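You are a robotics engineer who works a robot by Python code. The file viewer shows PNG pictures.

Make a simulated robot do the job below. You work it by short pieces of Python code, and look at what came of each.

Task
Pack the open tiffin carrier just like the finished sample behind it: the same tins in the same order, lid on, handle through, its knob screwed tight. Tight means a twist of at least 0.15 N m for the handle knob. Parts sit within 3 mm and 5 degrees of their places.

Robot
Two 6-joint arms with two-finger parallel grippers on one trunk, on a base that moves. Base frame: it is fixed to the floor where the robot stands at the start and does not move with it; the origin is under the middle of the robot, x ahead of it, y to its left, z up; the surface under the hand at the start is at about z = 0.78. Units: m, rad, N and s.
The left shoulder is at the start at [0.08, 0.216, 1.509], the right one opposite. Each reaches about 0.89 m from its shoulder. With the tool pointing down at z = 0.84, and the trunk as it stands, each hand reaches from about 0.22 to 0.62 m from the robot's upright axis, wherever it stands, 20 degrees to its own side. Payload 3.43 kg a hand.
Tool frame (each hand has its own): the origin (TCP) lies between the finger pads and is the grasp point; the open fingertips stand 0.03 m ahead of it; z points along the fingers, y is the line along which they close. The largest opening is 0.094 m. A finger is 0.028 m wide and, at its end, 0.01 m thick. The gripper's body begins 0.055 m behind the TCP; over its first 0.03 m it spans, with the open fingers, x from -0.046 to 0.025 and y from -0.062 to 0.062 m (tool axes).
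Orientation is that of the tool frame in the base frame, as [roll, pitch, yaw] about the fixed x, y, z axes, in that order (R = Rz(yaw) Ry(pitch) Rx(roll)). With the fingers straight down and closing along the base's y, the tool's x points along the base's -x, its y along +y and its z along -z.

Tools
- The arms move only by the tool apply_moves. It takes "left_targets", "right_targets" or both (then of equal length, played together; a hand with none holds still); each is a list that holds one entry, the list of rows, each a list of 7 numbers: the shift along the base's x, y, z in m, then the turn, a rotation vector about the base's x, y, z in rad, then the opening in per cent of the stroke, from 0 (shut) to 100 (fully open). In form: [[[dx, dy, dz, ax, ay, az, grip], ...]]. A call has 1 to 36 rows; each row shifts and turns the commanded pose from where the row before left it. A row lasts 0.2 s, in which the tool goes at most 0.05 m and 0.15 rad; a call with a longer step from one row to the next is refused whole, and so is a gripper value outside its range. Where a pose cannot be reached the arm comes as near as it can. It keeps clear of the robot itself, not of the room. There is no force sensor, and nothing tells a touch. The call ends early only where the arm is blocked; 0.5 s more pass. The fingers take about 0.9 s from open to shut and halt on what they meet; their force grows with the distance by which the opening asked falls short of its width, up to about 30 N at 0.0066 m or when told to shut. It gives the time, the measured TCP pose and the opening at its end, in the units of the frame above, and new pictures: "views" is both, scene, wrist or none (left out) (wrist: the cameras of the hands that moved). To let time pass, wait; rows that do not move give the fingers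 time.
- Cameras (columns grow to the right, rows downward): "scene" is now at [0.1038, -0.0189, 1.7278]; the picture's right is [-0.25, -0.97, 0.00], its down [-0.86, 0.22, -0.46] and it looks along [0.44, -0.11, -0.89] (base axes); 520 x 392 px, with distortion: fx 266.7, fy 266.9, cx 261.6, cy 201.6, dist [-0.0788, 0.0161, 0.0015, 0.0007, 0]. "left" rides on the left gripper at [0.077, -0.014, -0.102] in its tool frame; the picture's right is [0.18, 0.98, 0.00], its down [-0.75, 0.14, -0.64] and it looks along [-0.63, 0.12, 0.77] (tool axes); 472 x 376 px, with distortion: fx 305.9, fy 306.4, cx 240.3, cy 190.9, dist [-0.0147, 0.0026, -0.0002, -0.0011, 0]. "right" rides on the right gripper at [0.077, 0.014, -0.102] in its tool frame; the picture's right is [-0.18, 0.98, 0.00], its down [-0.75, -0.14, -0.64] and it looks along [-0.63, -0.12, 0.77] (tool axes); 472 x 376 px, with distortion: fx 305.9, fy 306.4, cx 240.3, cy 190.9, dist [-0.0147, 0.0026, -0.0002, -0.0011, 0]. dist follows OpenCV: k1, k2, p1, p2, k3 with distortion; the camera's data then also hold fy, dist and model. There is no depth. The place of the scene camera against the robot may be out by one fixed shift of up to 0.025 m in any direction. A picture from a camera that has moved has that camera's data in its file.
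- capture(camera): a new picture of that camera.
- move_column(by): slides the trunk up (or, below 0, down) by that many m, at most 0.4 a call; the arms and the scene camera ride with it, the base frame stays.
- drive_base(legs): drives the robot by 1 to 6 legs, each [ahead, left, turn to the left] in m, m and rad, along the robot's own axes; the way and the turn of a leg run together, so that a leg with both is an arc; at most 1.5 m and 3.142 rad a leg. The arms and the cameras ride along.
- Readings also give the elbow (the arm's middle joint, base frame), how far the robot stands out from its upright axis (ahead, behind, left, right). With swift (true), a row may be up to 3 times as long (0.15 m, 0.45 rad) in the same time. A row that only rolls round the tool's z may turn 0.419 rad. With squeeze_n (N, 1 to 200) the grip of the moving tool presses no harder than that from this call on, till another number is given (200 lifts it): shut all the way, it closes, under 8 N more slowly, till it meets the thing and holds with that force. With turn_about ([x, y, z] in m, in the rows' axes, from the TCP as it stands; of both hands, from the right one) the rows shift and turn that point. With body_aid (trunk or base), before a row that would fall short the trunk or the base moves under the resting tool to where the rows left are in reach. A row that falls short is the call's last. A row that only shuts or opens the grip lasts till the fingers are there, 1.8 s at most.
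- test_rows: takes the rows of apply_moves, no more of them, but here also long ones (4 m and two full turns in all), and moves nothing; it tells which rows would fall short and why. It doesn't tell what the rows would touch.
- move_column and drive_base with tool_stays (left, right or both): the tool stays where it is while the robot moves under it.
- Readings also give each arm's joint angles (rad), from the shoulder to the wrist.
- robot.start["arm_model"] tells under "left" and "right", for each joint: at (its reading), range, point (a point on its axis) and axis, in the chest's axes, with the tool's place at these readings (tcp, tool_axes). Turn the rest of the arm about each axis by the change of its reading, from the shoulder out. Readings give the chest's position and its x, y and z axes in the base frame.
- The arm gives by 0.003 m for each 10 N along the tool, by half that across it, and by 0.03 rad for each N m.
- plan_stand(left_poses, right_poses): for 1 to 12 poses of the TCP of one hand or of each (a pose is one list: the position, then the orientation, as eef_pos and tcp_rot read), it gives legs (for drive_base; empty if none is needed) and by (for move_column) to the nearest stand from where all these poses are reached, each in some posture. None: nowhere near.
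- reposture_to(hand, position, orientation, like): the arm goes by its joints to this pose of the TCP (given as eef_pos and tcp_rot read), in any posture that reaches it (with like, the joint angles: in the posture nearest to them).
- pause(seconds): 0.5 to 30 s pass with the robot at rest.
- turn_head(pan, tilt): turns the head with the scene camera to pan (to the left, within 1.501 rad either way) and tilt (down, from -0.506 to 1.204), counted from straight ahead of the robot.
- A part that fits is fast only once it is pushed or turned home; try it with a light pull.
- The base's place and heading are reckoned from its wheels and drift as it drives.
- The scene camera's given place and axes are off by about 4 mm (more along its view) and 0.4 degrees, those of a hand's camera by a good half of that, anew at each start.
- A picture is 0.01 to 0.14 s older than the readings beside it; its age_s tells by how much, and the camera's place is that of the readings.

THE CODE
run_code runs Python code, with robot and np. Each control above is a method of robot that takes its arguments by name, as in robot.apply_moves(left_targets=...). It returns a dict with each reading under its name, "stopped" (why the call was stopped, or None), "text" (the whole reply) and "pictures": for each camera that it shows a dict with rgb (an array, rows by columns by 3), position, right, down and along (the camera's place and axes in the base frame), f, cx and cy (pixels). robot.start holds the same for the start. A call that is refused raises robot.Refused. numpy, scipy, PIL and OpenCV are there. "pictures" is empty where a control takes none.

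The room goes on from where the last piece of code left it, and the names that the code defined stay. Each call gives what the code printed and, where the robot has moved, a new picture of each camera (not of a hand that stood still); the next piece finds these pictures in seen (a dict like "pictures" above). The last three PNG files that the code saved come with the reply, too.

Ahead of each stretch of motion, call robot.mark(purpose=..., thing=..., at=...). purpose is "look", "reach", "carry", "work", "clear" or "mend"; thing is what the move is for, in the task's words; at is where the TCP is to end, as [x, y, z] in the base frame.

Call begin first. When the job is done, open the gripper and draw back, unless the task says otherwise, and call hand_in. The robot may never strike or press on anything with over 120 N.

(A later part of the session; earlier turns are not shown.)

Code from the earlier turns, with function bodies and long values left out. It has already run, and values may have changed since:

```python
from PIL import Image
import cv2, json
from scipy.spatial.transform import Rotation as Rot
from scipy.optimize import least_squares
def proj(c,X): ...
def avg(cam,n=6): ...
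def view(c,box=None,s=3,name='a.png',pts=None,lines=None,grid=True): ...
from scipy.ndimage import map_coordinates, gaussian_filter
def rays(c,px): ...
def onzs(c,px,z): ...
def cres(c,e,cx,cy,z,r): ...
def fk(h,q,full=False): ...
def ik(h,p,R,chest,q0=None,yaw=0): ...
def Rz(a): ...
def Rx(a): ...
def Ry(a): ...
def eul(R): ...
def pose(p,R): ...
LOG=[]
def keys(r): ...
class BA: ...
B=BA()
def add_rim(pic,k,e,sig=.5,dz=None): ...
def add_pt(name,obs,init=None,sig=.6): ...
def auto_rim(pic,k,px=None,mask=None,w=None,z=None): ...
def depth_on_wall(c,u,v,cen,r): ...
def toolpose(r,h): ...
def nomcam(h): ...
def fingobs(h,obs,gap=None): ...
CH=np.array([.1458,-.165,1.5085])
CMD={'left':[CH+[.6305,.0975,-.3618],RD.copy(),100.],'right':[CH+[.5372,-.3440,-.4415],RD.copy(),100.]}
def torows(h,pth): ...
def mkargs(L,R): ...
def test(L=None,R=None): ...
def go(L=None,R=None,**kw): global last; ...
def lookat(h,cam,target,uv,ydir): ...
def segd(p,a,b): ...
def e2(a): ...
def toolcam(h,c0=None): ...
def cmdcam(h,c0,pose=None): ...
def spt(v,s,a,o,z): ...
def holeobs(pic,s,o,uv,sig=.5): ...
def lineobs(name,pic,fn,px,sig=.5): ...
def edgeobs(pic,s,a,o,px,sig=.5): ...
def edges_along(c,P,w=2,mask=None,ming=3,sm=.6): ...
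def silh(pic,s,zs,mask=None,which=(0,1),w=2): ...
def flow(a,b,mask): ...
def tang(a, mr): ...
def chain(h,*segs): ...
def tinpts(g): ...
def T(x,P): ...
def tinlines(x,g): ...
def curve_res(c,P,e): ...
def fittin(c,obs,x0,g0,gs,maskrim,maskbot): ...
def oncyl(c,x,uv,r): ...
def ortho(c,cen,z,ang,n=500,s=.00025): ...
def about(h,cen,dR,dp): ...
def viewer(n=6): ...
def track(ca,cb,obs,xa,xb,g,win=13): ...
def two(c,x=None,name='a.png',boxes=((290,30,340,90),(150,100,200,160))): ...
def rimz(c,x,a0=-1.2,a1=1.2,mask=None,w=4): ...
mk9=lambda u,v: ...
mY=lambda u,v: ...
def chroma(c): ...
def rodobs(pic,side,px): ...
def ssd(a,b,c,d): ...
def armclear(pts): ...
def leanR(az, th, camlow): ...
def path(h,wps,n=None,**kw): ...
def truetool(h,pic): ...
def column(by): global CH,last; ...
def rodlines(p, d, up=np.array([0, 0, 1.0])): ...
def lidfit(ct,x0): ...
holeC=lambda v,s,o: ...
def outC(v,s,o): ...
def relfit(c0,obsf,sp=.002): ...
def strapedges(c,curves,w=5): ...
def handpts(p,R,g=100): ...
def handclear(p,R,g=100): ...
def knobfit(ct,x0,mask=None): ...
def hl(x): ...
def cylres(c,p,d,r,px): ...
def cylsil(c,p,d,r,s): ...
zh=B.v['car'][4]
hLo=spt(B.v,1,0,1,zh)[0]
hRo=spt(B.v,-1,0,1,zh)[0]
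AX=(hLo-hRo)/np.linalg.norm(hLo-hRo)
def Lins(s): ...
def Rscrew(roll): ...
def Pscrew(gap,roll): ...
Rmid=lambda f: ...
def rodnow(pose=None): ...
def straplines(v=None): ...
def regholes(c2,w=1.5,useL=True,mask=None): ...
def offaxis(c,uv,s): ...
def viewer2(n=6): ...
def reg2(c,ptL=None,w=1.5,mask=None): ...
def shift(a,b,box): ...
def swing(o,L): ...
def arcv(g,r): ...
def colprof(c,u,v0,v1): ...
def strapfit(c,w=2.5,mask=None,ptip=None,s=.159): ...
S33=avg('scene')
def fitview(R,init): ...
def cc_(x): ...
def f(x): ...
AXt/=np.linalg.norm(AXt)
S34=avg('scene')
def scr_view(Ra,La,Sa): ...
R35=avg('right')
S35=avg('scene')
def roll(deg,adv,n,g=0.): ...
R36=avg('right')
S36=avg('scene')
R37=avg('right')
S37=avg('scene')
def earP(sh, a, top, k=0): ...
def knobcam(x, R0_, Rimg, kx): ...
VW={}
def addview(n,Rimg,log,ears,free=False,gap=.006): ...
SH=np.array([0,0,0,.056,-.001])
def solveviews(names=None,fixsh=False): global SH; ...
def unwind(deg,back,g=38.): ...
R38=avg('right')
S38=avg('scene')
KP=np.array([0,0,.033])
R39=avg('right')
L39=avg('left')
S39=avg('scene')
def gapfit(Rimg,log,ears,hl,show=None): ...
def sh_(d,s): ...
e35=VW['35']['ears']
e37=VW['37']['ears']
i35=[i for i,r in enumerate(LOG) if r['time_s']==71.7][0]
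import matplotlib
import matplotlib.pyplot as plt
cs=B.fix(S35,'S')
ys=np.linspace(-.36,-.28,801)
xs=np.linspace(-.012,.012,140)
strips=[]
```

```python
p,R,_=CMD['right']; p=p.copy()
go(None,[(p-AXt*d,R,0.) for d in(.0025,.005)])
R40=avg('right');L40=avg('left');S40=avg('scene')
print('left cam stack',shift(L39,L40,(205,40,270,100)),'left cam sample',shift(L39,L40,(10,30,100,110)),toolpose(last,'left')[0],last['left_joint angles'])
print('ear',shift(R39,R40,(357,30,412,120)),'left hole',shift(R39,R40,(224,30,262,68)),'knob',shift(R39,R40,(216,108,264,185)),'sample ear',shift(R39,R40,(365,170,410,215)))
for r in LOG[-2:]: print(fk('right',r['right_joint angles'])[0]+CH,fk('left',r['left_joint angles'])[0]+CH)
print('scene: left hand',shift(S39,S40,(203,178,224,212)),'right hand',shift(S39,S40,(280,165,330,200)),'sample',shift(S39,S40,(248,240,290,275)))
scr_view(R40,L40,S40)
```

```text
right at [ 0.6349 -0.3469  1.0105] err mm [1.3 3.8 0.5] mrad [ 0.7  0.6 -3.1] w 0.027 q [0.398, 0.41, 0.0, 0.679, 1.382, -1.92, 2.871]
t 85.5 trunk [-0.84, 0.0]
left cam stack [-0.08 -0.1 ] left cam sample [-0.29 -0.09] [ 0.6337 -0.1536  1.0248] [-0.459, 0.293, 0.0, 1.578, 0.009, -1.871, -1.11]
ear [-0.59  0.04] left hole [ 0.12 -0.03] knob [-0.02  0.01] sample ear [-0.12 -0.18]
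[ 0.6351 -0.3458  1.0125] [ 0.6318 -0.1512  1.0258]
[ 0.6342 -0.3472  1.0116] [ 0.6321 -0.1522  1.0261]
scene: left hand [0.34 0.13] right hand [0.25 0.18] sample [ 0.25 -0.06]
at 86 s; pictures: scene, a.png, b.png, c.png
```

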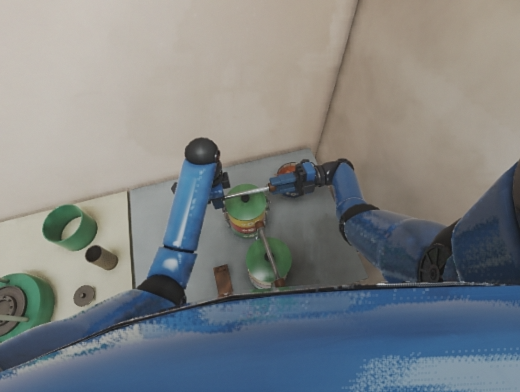

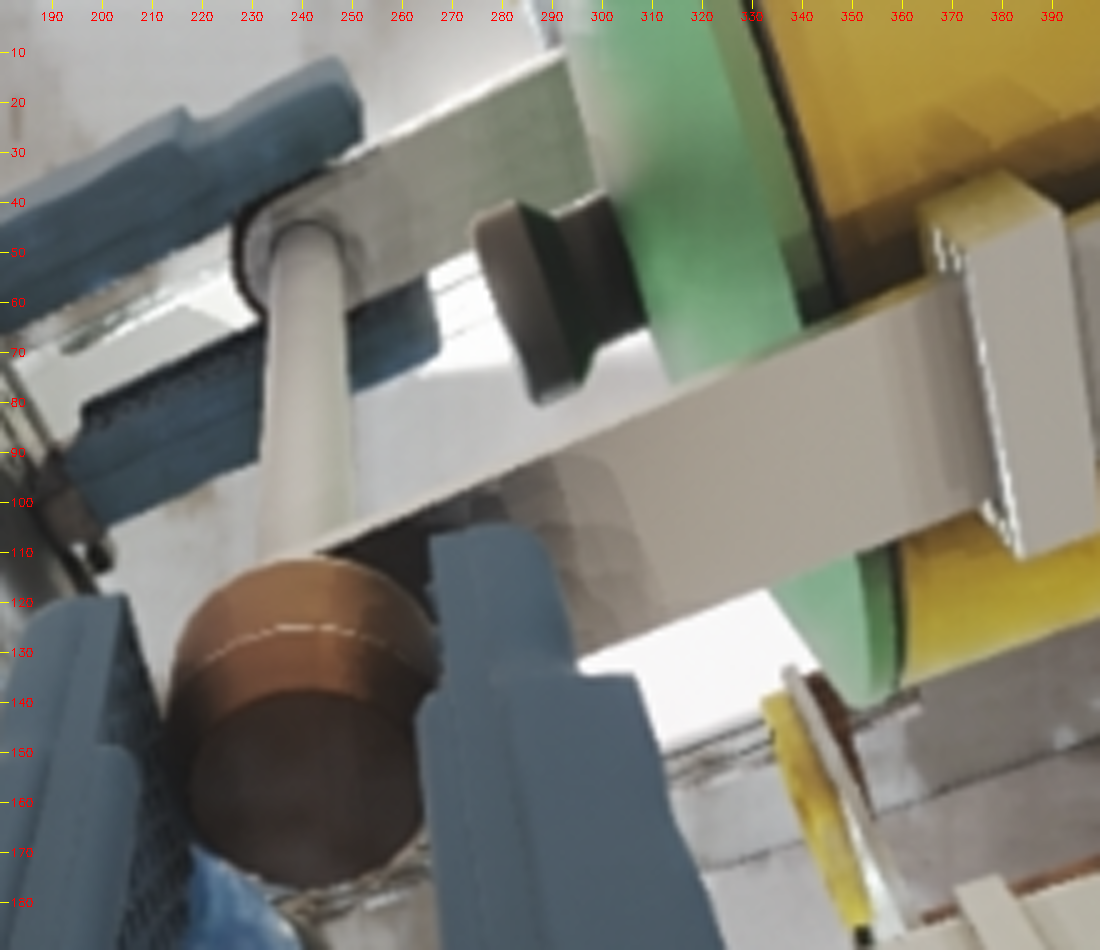

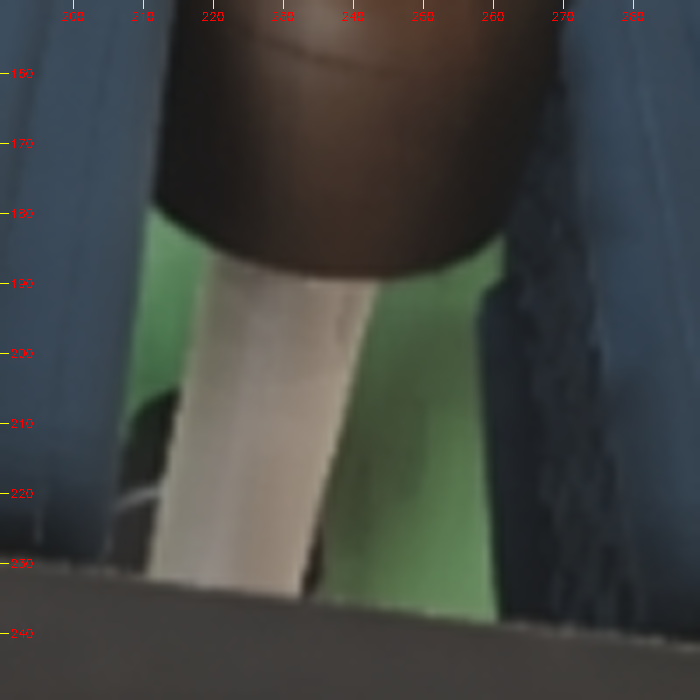

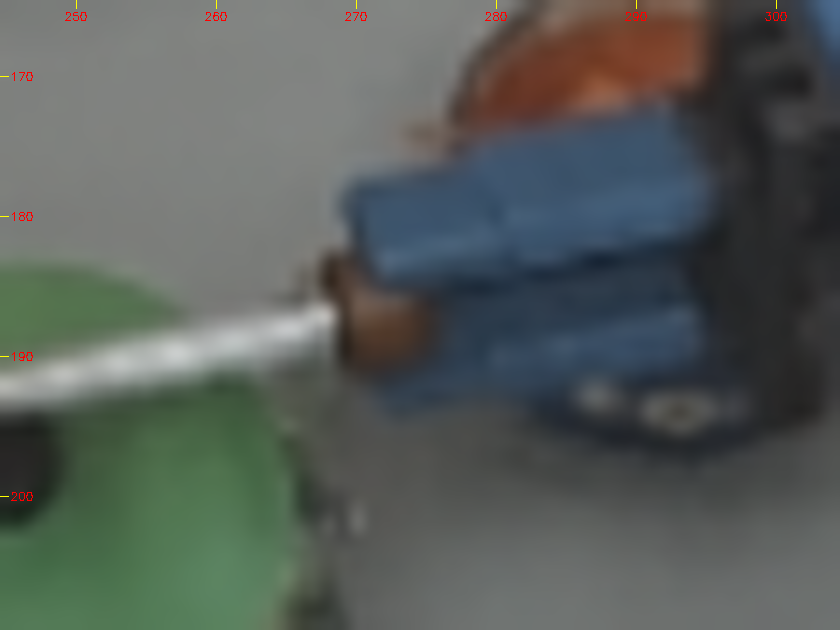

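```python
def report(tag=''):
    global Rn,Ln
    Rn=avg('right',4);Ln=avg('left',4)
    for h in('left','right'):
        pm,Rm=toolpose(last,h); print(tag,h,'err mm',np.round((pm-CMD[h][0])*1000,1),'mrad',np.round(Rot.from_matrix(Rm@CMD[h][1].T).as_rotvec()*1000,1),'fk',fk(h,last[h+'_joint angles'])[0]+CH,last[h+'_joint angles'])
    print('  left cam stack',shift(L39,Ln,(205,40,270,100)),'sample',shift(L39,Ln,(10,30,100,110)),'head',shift(L39,Ln,(218,118,268,190)))
p,R,_=CMD['right']; p=p+AXt*.0035
CMDs=list(CMD['right']); CMD['right']=[p,R,0.]
Rp=[(p,R,0.)]+unwind(330,0); CMD['right']=CMDs
go(None,Rp); report('open'); R41=Rn
print('knob vs R38',shift(R38,R41,(216,108,272,185)),'ear',shift(R38,R41,(350,3,395,45)))
view(R41,(180,0,400,200),5,'a.png')
```

```text
right at [ 0.6354 -0.3456  1.0103] err mm [1.8 1.6 0.3] mrad [-4.  -5.   2.2] w 0.036 q [0.393, 0.41, 0.0, 0.686, 1.377, -1.922, -2.89]
t 89.9 trunk [-0.84, 0.0]
open left err mm [ 1.5 -2.3  0.8] mrad [1.1 3.6 1.6] fk [ 0.6318 -0.1516  1.0252] [-0.459, 0.291, 0.0, 1.578, 0.007, -1.869, -1.11]
open right err mm [1.8 1.6 0.3] mrad [-4.  -5.   2.2] fk [ 0.6344 -0.3456  1.0122] [0.393, 0.41, 0.0, 0.686, 1.377, -1.922, -2.89]
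  left cam stack [-0.35  0.03] sample [-0.92 -0.39] head [ 0.04 -0.17]
knob vs R38 [-0.9  -1.77] ear [-2.4   2.04]
at 90 s; pictures: scene, right, a.png
```

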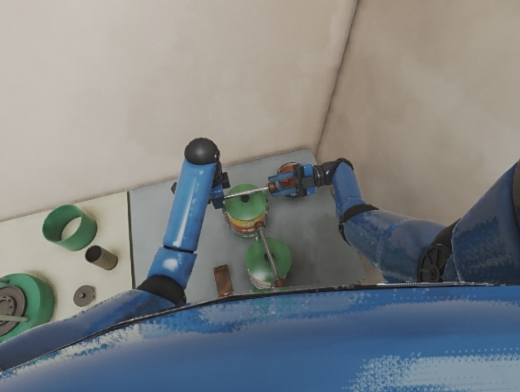

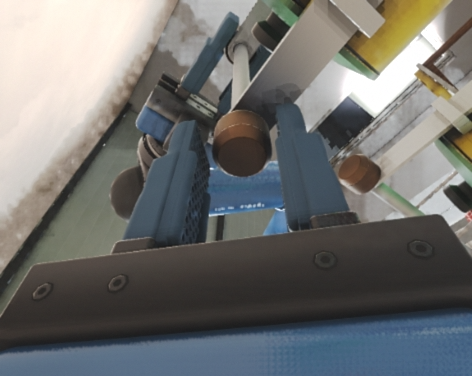

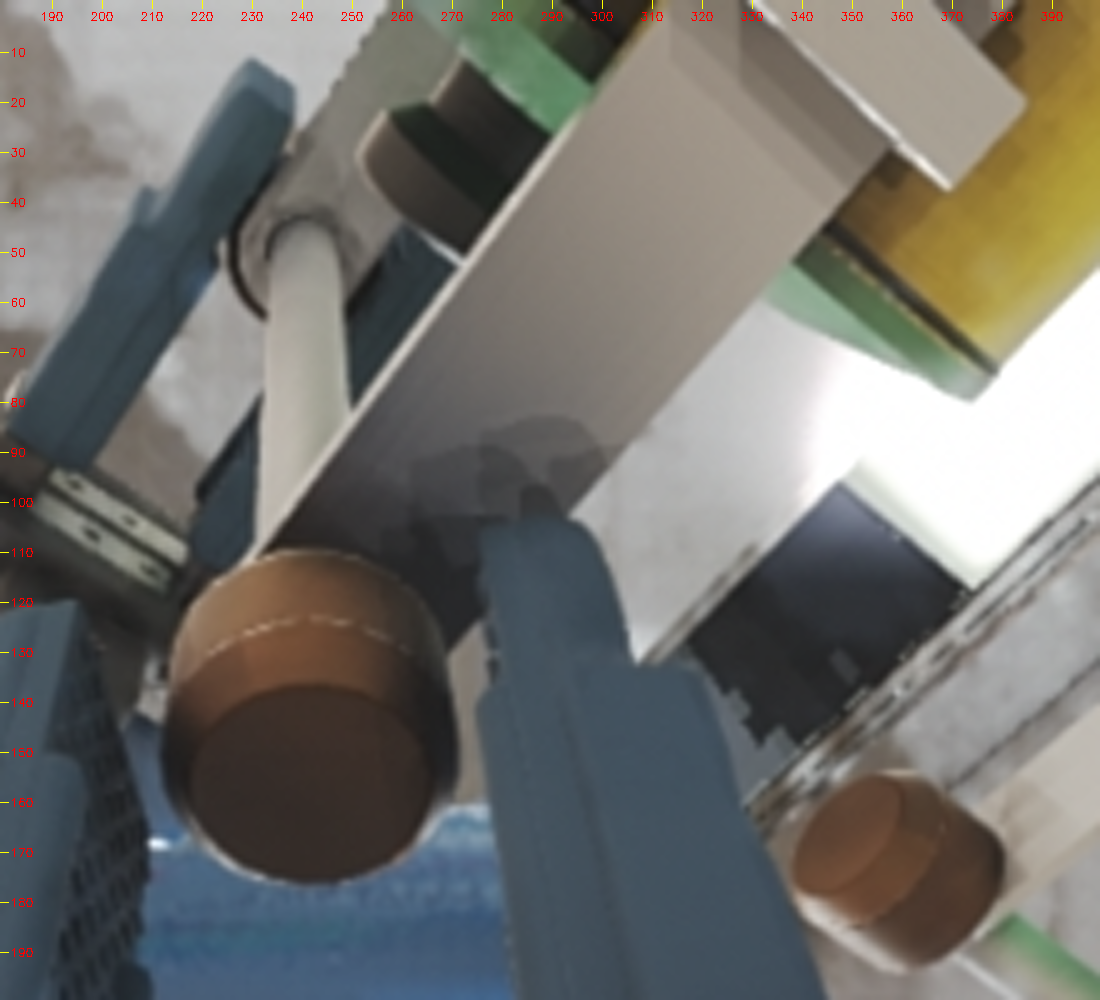

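```python
gapfit(R41,LOG[-1],sh_(e35,shift(R35,R41,(350,3,395,45))),VW['35']['hl']+shift(R35,R41,(224,30,262,68)))
p,R,_=CMD['right']
go(None,[(p,R,0.)]+roll(165,.0007,8),squeeze_n=20); report('half'); R42=Rn
print('knob vs R36',shift(R36,R42,(216,108,264,185)))
view(R42,(100,20,320,220),5,'a.png')
```

```text
gap mm 0.63 +- 0.78 cost 28.8 [-0.2  3.4 -0.3  2.6  5.2 -5.9]
right at [ 0.634  -0.3472  1.0114] err mm [ 0.4 -0.7  1.4] mrad [4.9 1.9 9.6] w 0.0268 q [0.391, 0.419, 0.0, 0.665, 1.379, -1.929, -0.012]
t 92.9 trunk [-0.84, 0.0]
half left err mm [ 1.3 -2.2  1.1] mrad [5.1 1.6 9.7] fk [ 0.6326 -0.1515  1.0255] [-0.459, 0.293, 0.0, 1.576, 0.005, -1.869, -1.101]
half right err mm [ 0.4 -0.7  1.4] mrad [4.9 1.9 9.6] fk [ 0.6338 -0.3451  1.0128] [0.391, 0.419, 0.0, 0.665, 1.379, -1.929, -0.012]
  left cam stack [-0.79  0.62] sample [-1.61 -1.25] head [-0.02 -0.25]
knob vs R36 [ 0.04 -2.89]
at 93 s; pictures: scene, right, a.png
```

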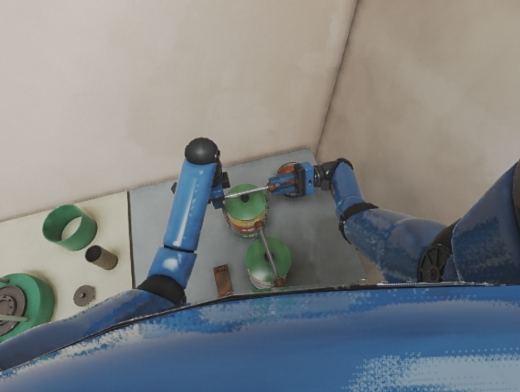

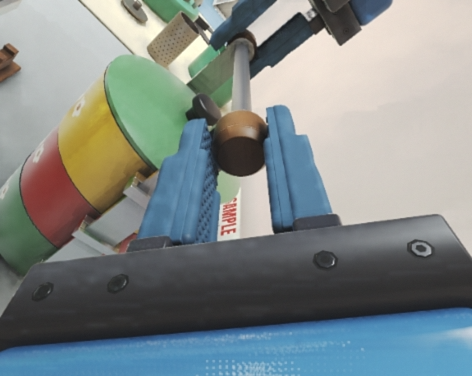

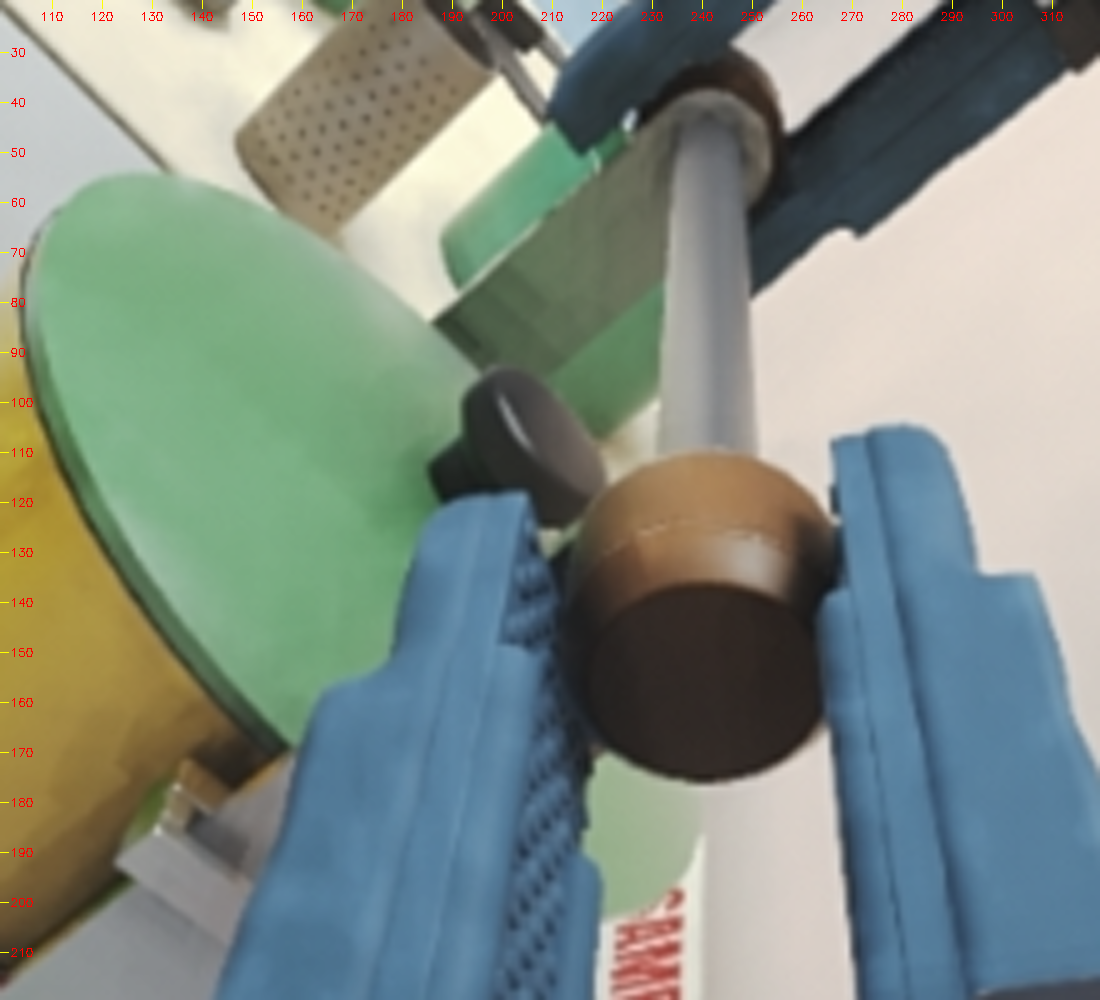

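```python
import inspect
robot.mark(purpose='work',thing='handle knob',at=[0.6336,-0.3458,1.010])
go(None,roll(165,.0006,8),squeeze_n=20); report('t5')
R43,L43=Rn,Ln
print(KP, last['right joints allow a turn about the tool\'s z of'])
```

```text
right at [ 0.635  -0.3459  1.0105] err mm [ 1.4 -0.   0.5] mrad [ 2.7 -2.4 -4.6] w 0.0267 q [0.391, 0.412, 0.0, 0.677, 1.384, -1.918, 2.869]
t 94.9 trunk [-0.84, 0.0]
t5 left err mm [ 1.4 -2.   1. ] mrad [1.1 2.6 4.6] fk [ 0.6318 -0.1506  1.0252] [-0.457, 0.291, 0.0, 1.578, 0.007, -1.871, -1.107]
t5 right err mm [ 1.4 -0.   0.5] mrad [ 2.7 -2.4 -4.6] fk [ 0.6351 -0.3446  1.0121] [0.391, 0.412, 0.0, 0.677, 1.384, -1.918, 2.869]
  left cam stack [-0.65  0.68] sample [-0.64 -0.29] head [-0.06 -0.25]
[0.    0.    0.033] [0.0, -5.76]
at 95 s; pictures: scene, right
```

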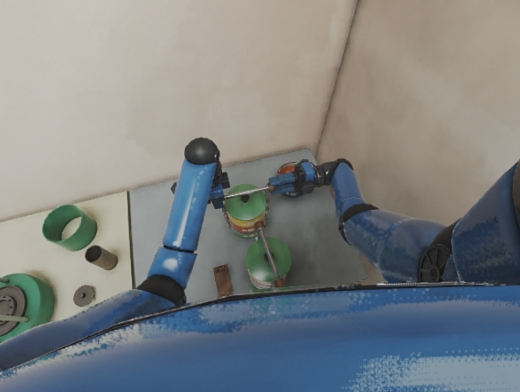

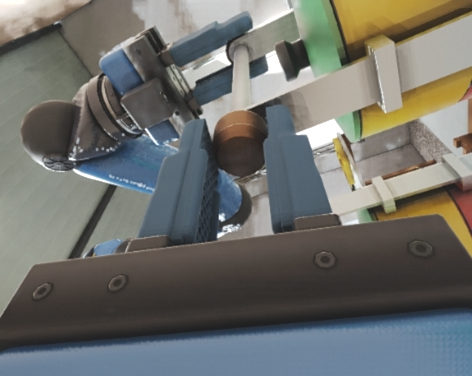

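```python
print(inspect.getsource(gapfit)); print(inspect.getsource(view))
print(type(R43), R43.keys() if hasattr(R43,'keys') else dir(R43))
from PIL import Image
def crop(c,box,s):
    im=c['rgb'] if isinstance(c,dict) else c.rgb
    return np.array(Image.fromarray(np.clip(im,0,255).astype(np.uint8)).crop(box).resize(((box[2]-box[0])*s,(box[3]-box[1])*s),Image.BICUBIC))
box=(190,70,310,200)
Image.fromarray(np.hstack([crop(c,box,4) for c in (R37,R39,R43)])).save('cmp.png')
for k in LOG[-12:]: print(k['time_s'],k['right_joint angles'],k['right_eef_pos'],k['right_tcp_rot'],k['left_tcp_rot'],k['left_joint angles'])
```

```text
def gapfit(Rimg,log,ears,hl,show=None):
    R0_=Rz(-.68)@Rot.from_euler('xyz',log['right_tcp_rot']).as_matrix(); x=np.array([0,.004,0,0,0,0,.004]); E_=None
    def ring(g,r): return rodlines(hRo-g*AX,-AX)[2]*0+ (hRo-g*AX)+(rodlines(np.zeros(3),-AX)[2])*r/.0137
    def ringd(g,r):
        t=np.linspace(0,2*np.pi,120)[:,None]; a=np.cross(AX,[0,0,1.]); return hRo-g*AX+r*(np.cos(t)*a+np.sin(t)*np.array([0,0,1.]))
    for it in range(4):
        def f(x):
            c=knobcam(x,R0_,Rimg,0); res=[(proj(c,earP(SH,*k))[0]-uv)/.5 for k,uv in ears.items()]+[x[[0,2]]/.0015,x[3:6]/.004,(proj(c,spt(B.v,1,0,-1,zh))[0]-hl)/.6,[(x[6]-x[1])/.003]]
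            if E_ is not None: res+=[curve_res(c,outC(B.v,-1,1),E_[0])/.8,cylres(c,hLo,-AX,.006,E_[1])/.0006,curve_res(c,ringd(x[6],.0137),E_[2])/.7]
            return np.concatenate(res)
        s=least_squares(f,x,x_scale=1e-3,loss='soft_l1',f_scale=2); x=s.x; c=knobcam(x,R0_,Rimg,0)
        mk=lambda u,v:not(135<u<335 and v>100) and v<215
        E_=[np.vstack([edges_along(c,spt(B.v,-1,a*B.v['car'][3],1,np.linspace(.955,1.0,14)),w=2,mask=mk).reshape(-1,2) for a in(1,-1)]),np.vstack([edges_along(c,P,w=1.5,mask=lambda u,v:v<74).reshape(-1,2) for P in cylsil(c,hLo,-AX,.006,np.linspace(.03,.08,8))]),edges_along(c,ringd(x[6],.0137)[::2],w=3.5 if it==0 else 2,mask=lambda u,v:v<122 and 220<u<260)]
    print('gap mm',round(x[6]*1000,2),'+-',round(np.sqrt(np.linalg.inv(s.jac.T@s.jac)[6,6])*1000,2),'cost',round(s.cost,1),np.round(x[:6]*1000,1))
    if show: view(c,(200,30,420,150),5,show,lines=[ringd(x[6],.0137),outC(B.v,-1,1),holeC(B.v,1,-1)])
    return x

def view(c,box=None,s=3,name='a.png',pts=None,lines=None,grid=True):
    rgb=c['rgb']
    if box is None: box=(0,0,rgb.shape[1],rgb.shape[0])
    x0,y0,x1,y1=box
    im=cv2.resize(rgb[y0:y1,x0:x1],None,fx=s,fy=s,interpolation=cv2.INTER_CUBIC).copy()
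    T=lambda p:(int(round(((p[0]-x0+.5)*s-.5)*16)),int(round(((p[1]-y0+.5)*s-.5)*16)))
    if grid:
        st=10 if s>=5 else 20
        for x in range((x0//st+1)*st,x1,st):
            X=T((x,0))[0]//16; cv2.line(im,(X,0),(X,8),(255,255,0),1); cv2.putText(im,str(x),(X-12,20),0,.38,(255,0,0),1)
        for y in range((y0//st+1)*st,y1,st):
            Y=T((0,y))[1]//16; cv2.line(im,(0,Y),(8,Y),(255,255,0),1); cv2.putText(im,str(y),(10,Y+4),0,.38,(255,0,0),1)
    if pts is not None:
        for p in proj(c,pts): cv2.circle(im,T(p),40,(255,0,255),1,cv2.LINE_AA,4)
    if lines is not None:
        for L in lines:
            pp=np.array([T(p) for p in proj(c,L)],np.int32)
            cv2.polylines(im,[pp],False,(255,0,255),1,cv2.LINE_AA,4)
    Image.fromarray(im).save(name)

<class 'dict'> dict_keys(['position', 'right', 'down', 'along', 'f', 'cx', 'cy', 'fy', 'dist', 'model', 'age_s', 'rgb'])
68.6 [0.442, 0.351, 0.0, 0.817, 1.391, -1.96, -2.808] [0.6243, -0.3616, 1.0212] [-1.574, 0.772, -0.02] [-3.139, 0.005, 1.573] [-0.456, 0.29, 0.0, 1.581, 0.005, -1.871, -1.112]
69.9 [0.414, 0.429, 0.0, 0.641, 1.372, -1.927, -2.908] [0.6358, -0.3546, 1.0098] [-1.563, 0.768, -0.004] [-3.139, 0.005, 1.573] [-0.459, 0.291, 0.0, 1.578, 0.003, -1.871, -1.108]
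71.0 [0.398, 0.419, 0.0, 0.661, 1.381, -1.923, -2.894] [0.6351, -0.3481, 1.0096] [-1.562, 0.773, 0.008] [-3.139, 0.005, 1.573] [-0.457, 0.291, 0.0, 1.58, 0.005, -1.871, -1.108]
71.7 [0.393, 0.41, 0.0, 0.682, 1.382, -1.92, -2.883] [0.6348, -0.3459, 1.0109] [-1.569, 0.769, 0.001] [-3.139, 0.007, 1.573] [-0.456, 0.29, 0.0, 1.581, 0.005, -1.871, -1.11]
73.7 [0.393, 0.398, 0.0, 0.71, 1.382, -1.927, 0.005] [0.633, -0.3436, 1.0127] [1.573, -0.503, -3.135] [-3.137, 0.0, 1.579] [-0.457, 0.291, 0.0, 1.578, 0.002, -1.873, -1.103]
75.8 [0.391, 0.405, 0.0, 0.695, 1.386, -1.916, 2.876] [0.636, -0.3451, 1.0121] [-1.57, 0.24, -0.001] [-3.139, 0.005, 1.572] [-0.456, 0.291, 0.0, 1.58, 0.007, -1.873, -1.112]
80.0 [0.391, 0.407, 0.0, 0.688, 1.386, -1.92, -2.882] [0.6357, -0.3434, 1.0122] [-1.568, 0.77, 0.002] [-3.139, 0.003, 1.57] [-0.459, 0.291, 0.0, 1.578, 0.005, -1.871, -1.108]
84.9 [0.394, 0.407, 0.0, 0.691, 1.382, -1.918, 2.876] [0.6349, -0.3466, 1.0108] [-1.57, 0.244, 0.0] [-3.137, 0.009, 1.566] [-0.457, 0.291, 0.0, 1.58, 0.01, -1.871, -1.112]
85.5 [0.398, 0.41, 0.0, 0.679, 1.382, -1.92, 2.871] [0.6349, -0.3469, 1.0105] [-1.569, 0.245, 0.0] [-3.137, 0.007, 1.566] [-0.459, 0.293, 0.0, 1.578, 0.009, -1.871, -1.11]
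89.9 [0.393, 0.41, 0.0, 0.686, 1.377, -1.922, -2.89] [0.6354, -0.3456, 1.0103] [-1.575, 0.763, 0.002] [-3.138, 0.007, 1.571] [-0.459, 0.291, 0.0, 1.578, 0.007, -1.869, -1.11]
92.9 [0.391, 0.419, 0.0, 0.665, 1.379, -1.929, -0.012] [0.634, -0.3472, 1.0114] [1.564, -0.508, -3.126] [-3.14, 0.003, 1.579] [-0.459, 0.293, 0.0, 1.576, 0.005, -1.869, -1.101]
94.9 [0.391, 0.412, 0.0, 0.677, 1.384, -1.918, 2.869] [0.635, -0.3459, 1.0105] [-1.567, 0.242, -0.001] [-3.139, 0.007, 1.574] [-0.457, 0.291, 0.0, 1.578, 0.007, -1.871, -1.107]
at 95 s; pictures: cmp.png
```

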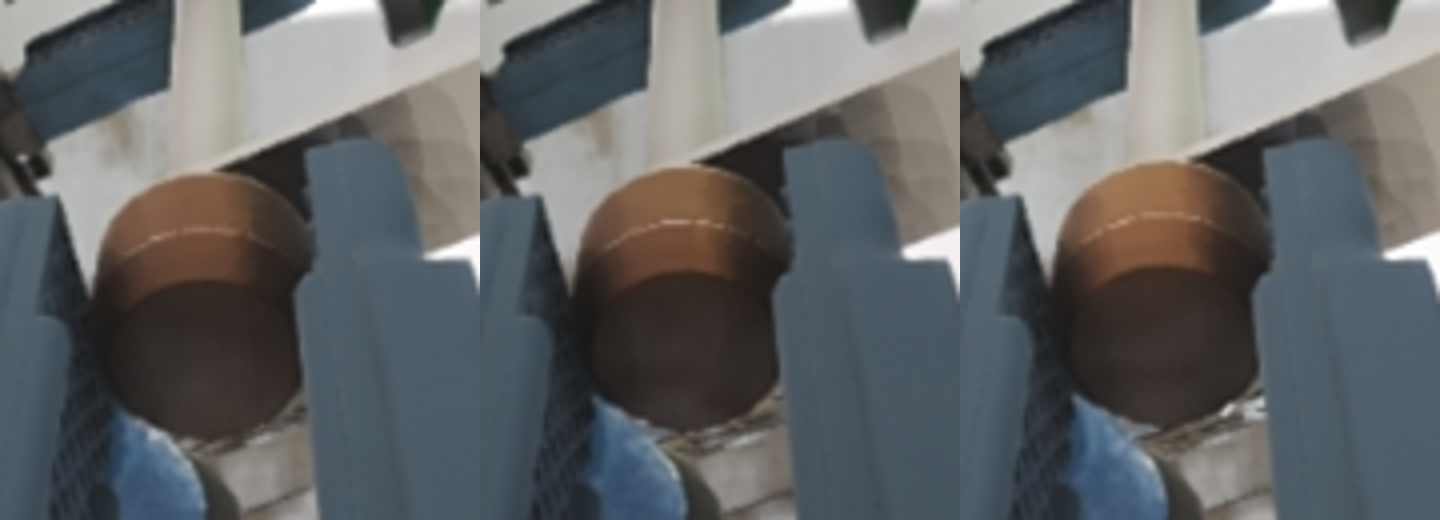

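```python
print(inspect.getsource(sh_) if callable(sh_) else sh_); print(e35,e37); print(VW)
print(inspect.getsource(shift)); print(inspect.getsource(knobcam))
for nm,box in dict(knobtop=(222,106,262,120),knobback=(222,134,262,150),ear=(365,30,410,115),strap=(255,80,300,104),lidknob=(272,36,312,84),finger=(262,102,300,140),head=(222,30,255,60)).items():
    print(nm,shift(R37,R39,box),shift(R39,R43,box))
```

```text
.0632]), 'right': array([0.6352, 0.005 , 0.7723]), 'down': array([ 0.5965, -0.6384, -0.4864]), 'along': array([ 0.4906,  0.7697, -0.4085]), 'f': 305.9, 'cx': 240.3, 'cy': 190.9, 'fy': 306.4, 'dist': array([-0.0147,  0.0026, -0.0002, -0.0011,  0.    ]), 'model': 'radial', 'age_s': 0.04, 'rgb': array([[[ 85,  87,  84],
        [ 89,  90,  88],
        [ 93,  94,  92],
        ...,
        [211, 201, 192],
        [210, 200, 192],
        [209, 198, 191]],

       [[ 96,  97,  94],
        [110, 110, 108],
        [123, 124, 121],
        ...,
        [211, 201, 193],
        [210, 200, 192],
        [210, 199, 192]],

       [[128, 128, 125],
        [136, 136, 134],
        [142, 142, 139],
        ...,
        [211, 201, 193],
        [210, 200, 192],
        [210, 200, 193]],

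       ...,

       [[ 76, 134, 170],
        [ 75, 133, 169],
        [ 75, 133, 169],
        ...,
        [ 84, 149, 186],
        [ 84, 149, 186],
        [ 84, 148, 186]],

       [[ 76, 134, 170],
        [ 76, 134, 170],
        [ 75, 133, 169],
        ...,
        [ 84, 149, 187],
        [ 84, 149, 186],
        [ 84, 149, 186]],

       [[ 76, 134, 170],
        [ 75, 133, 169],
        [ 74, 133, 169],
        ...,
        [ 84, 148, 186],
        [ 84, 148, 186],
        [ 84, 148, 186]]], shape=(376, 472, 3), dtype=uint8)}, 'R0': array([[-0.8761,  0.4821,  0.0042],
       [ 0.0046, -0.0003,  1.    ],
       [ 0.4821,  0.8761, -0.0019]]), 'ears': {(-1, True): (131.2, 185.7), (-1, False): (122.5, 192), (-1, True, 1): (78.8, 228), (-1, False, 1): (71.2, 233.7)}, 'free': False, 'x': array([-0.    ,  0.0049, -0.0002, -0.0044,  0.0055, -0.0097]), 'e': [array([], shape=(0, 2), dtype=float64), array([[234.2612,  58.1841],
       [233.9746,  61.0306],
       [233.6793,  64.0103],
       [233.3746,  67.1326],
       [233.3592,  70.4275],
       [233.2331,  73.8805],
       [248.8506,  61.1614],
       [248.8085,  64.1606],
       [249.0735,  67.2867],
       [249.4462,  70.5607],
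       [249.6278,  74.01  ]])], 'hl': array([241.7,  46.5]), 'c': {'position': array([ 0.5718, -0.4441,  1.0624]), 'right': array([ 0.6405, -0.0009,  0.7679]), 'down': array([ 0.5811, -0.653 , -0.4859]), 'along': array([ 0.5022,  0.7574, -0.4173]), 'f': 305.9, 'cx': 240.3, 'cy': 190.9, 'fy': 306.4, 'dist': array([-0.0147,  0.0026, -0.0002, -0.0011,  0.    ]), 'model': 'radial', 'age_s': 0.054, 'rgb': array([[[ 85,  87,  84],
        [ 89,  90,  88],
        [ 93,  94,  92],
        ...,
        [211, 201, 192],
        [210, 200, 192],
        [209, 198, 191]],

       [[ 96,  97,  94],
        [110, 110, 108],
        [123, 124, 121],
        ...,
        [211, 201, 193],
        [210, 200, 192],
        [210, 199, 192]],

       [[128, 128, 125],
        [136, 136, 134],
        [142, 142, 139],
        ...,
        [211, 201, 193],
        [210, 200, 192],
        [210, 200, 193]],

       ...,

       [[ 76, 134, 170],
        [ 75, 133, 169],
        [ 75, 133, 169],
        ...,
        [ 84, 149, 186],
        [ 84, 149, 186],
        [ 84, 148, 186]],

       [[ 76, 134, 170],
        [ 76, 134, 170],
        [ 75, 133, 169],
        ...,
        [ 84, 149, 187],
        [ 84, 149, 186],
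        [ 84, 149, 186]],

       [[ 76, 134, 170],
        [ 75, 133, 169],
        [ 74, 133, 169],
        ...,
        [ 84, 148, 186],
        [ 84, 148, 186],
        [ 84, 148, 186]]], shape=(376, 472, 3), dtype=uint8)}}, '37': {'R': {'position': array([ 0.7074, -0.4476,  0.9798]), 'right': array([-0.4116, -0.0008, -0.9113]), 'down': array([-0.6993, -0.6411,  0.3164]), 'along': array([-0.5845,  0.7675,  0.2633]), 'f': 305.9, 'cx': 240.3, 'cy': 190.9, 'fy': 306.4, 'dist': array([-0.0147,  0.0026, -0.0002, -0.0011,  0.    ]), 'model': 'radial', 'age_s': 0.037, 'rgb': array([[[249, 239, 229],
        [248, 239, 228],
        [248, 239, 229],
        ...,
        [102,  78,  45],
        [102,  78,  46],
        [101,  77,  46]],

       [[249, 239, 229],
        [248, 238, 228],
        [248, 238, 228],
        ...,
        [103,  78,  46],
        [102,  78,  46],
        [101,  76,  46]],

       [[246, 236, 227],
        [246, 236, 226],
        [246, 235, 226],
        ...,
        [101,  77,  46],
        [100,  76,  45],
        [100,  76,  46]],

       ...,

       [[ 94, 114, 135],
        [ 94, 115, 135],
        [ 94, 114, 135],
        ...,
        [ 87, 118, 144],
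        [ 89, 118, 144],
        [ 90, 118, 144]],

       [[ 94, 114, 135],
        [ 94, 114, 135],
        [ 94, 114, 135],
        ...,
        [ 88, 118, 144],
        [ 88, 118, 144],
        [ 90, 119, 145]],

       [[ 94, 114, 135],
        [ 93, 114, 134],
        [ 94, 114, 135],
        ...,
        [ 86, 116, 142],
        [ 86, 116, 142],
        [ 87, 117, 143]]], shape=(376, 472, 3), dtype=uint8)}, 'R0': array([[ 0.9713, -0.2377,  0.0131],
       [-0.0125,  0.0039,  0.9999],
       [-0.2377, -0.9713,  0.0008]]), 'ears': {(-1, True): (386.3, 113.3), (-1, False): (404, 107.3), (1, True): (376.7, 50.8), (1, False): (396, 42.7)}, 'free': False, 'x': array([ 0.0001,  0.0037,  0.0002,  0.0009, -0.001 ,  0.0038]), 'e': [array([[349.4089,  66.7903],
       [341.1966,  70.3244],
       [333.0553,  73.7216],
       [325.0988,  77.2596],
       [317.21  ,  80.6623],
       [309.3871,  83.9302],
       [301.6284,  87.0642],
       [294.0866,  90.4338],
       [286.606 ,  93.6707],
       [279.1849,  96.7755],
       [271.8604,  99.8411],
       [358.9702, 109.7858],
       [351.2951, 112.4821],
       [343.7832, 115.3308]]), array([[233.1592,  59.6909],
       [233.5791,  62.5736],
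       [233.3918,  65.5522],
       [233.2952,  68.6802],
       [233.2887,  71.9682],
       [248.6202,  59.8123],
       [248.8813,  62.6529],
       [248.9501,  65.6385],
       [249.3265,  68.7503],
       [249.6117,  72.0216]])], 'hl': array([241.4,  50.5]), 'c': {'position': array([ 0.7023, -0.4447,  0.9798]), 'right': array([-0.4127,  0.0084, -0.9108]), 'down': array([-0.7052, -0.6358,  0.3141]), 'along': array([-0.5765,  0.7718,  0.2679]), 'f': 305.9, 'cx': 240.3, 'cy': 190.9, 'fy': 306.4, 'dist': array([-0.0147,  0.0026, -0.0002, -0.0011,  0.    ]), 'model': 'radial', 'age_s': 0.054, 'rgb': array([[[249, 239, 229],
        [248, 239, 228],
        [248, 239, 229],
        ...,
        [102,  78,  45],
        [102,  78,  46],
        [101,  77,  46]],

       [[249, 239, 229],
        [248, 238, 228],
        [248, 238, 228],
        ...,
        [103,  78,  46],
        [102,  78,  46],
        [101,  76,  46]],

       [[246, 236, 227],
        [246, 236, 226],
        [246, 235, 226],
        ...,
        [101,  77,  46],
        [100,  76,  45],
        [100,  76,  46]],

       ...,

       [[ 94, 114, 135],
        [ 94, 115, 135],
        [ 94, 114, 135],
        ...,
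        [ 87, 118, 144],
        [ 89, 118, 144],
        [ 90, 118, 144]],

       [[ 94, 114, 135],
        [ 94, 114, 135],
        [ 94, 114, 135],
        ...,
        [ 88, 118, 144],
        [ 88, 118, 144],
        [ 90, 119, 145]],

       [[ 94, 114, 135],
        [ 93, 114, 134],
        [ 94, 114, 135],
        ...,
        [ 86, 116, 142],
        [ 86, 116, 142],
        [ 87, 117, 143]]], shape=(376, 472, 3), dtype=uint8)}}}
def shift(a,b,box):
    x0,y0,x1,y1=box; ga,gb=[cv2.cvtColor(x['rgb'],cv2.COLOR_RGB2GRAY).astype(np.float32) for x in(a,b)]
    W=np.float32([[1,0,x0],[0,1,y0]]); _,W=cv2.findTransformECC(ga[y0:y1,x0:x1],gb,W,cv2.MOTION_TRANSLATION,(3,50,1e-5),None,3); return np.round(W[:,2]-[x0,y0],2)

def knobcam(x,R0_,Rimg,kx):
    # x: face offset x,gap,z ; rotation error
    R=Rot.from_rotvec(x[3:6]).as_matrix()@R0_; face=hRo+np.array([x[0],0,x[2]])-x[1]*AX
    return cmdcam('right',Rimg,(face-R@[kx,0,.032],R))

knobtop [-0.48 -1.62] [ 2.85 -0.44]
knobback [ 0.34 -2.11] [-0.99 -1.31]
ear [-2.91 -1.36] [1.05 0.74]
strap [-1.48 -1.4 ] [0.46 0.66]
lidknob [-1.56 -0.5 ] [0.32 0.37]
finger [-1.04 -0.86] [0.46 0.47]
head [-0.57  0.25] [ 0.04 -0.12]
at 95 s; pictures: none, as the robot has not moved
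```

```python
e_=VW['37']['ears']; hl_=VW['37']['hl']
lg={k['time_s']:k for k in LOG}
for nm,Ri,t in(('37',R37,75.8),('39',R39,84.9),('43',R43,94.9)):
    ears={k:np.array(v)+shift(R37,Ri,(int(v[0])-12,int(v[1])-12,int(v[0])+12,int(v[1])+12)) for k,v in e_.items()}
    hl=hl_+shift(R37,Ri,(222,30,255,60))
    print(nm,[np.round(v,1) for v in ears.values()],hl)
    gapfit(Ri,lg[t],ears,hl,show='g%s.png'%nm)
```

```text
37 [array([386.3, 113.3]), array([404. , 107.3]), array([376.7,  50.9]), array([396. ,  42.7])] [241.44  50.53]
gap mm 4.0 +- 0.26 cost 14.9 [ 1.1  4.3  0.3 -1.6 -1.7  4.7]
39 [array([383.7, 111.8]), array([401.1, 105.6]), array([373.8,  49.5]), array([392.6,  41.4])] [240.83  50.75]
gap mm 3.98 +- 0.49 cost 17.1 [ 1.3  6.7 -0.  -3.6 -3.4  2.1]
43 [array([384.8, 112.9]), array([402.4, 107. ]), array([374.6,  50.3]), array([394.,  42.])] [240.82  50.63]
gap mm 1.61 +- 0.47 cost 17.7 [ 0.9  5.  -0.2 -3.9 -2.7  3.8]
at 95 s; pictures: g37.png, g39.png, g43.png
```

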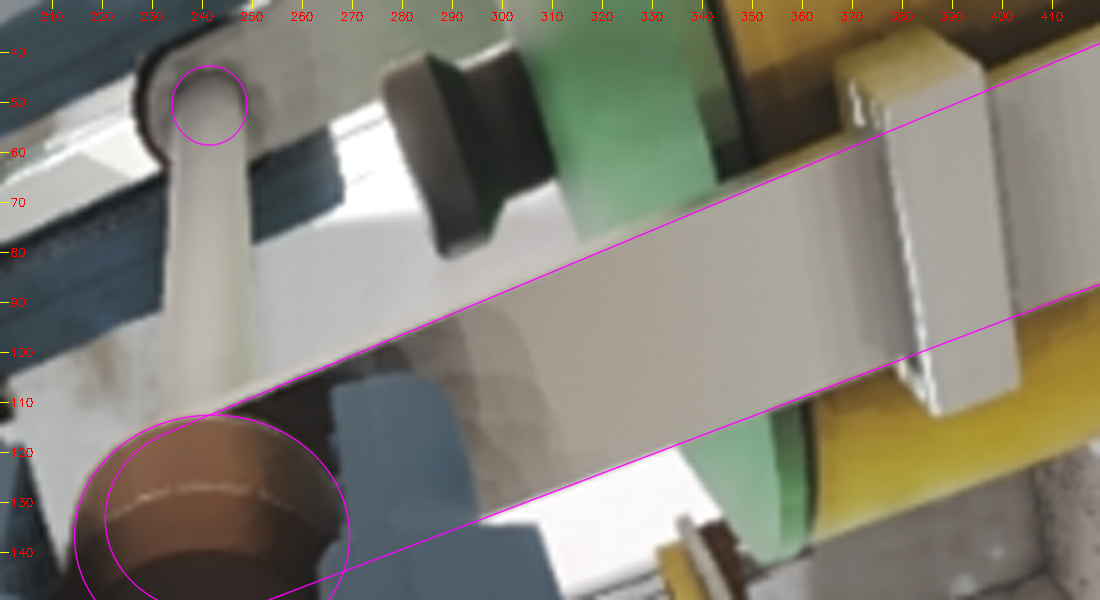

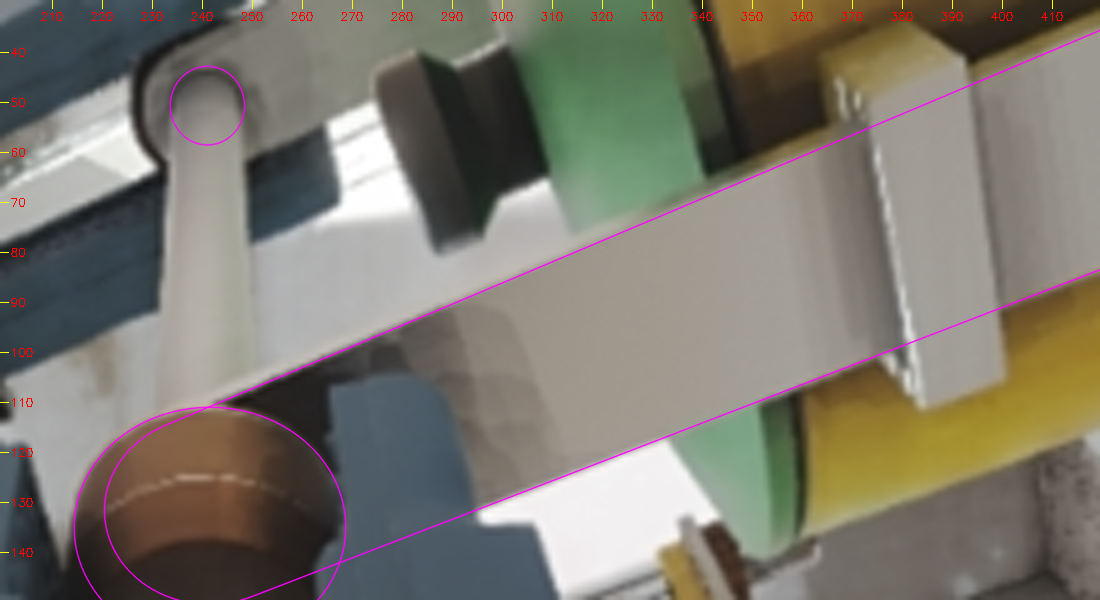

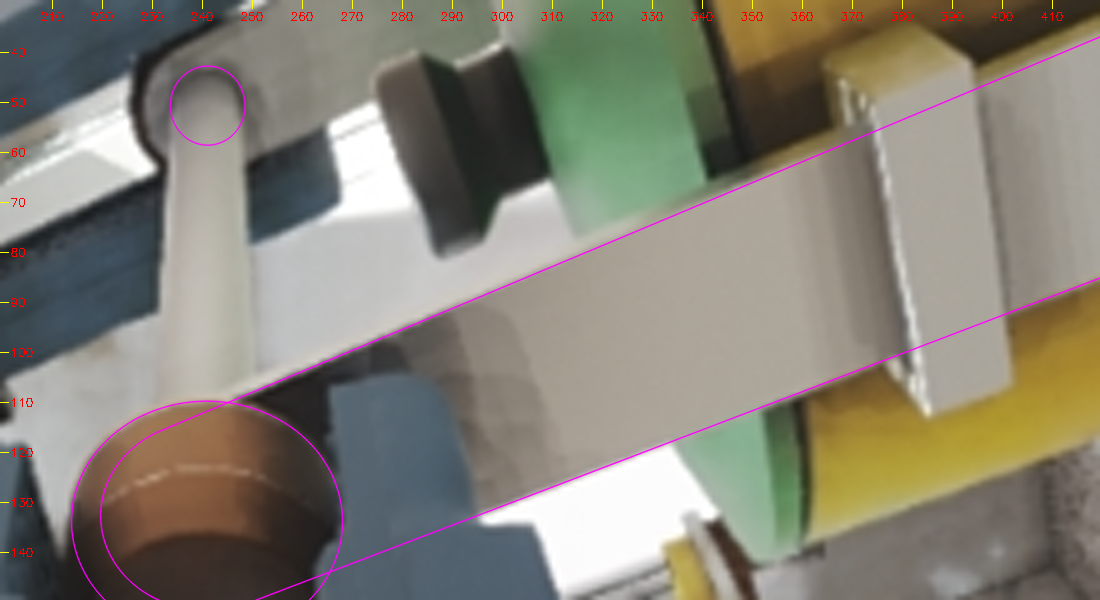

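```python
robot.mark(purpose='work',thing='handle knob',at=[0.6336,-0.3445,1.010])
go(None,unwind(330,-.0005))
R44=avg('right',4); k44=keys(last)
p,R,_=CMD['right']
go(None,[(p,R,0.)]+roll(330,.001,16),squeeze_n=20); report('t6')
R45,L45=Rn,Ln
Ri=R45
ears={k:np.array(v)+shift(R37,Ri,(int(v[0])-12,int(v[1])-12,int(v[0])+12,int(v[1])+12)) for k,v in e_.items()}
gapfit(Ri,LOG[-1],ears,hl_+shift(R37,Ri,(222,30,255,60)),show='g45.png')
box=(190,70,310,200)
Image.fromarray(np.hstack([crop(c,box,4) for c in (R39,R43,R45)])).save('cmp.png')
```

```text
right at [ 0.6351 -0.3447  1.0105] err mm [1.5 0.7 0.5] mrad [ 0.3 -8.  -0.9] w 0.0358 q [0.391, 0.408, 0.0, 0.681, 1.381, -1.918, -2.896]
t 99.0 trunk [-0.84, 0.0]
right at [ 0.6364 -0.3432  1.0099] err mm [ 2.8  1.2 -0.1] mrad [ 4.6 -2.4 -5.1] w 0.0275 q [0.387, 0.408, 0.0, 0.679, 1.389, -1.915, 2.871]
t 103.5 trunk [-0.84, 0.0]
t6 left err mm [ 1.4 -2.4  1.2] mrad [5.1 3.6 4.6] fk [ 0.6325 -0.1515  1.0261] [-0.459, 0.293, 0.0, 1.578, 0.005, -1.871, -1.105]
t6 right err mm [ 2.8  1.2 -0.1] mrad [ 4.6 -2.4 -5.1] fk [ 0.6345 -0.3423  1.0115] [0.387, 0.408, 0.0, 0.679, 1.389, -1.915, 2.871]
  left cam stack [-0.94  0.46] sample [-1.   -0.69] head [-0.06 -0.27]
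gap mm 0.34 +- 0.49 cost 20.4 [ 0.8  3.3 -0.1 -5.9 -1.9  2.5]
at 103 s; pictures: scene, g45.png, cmp.png
```

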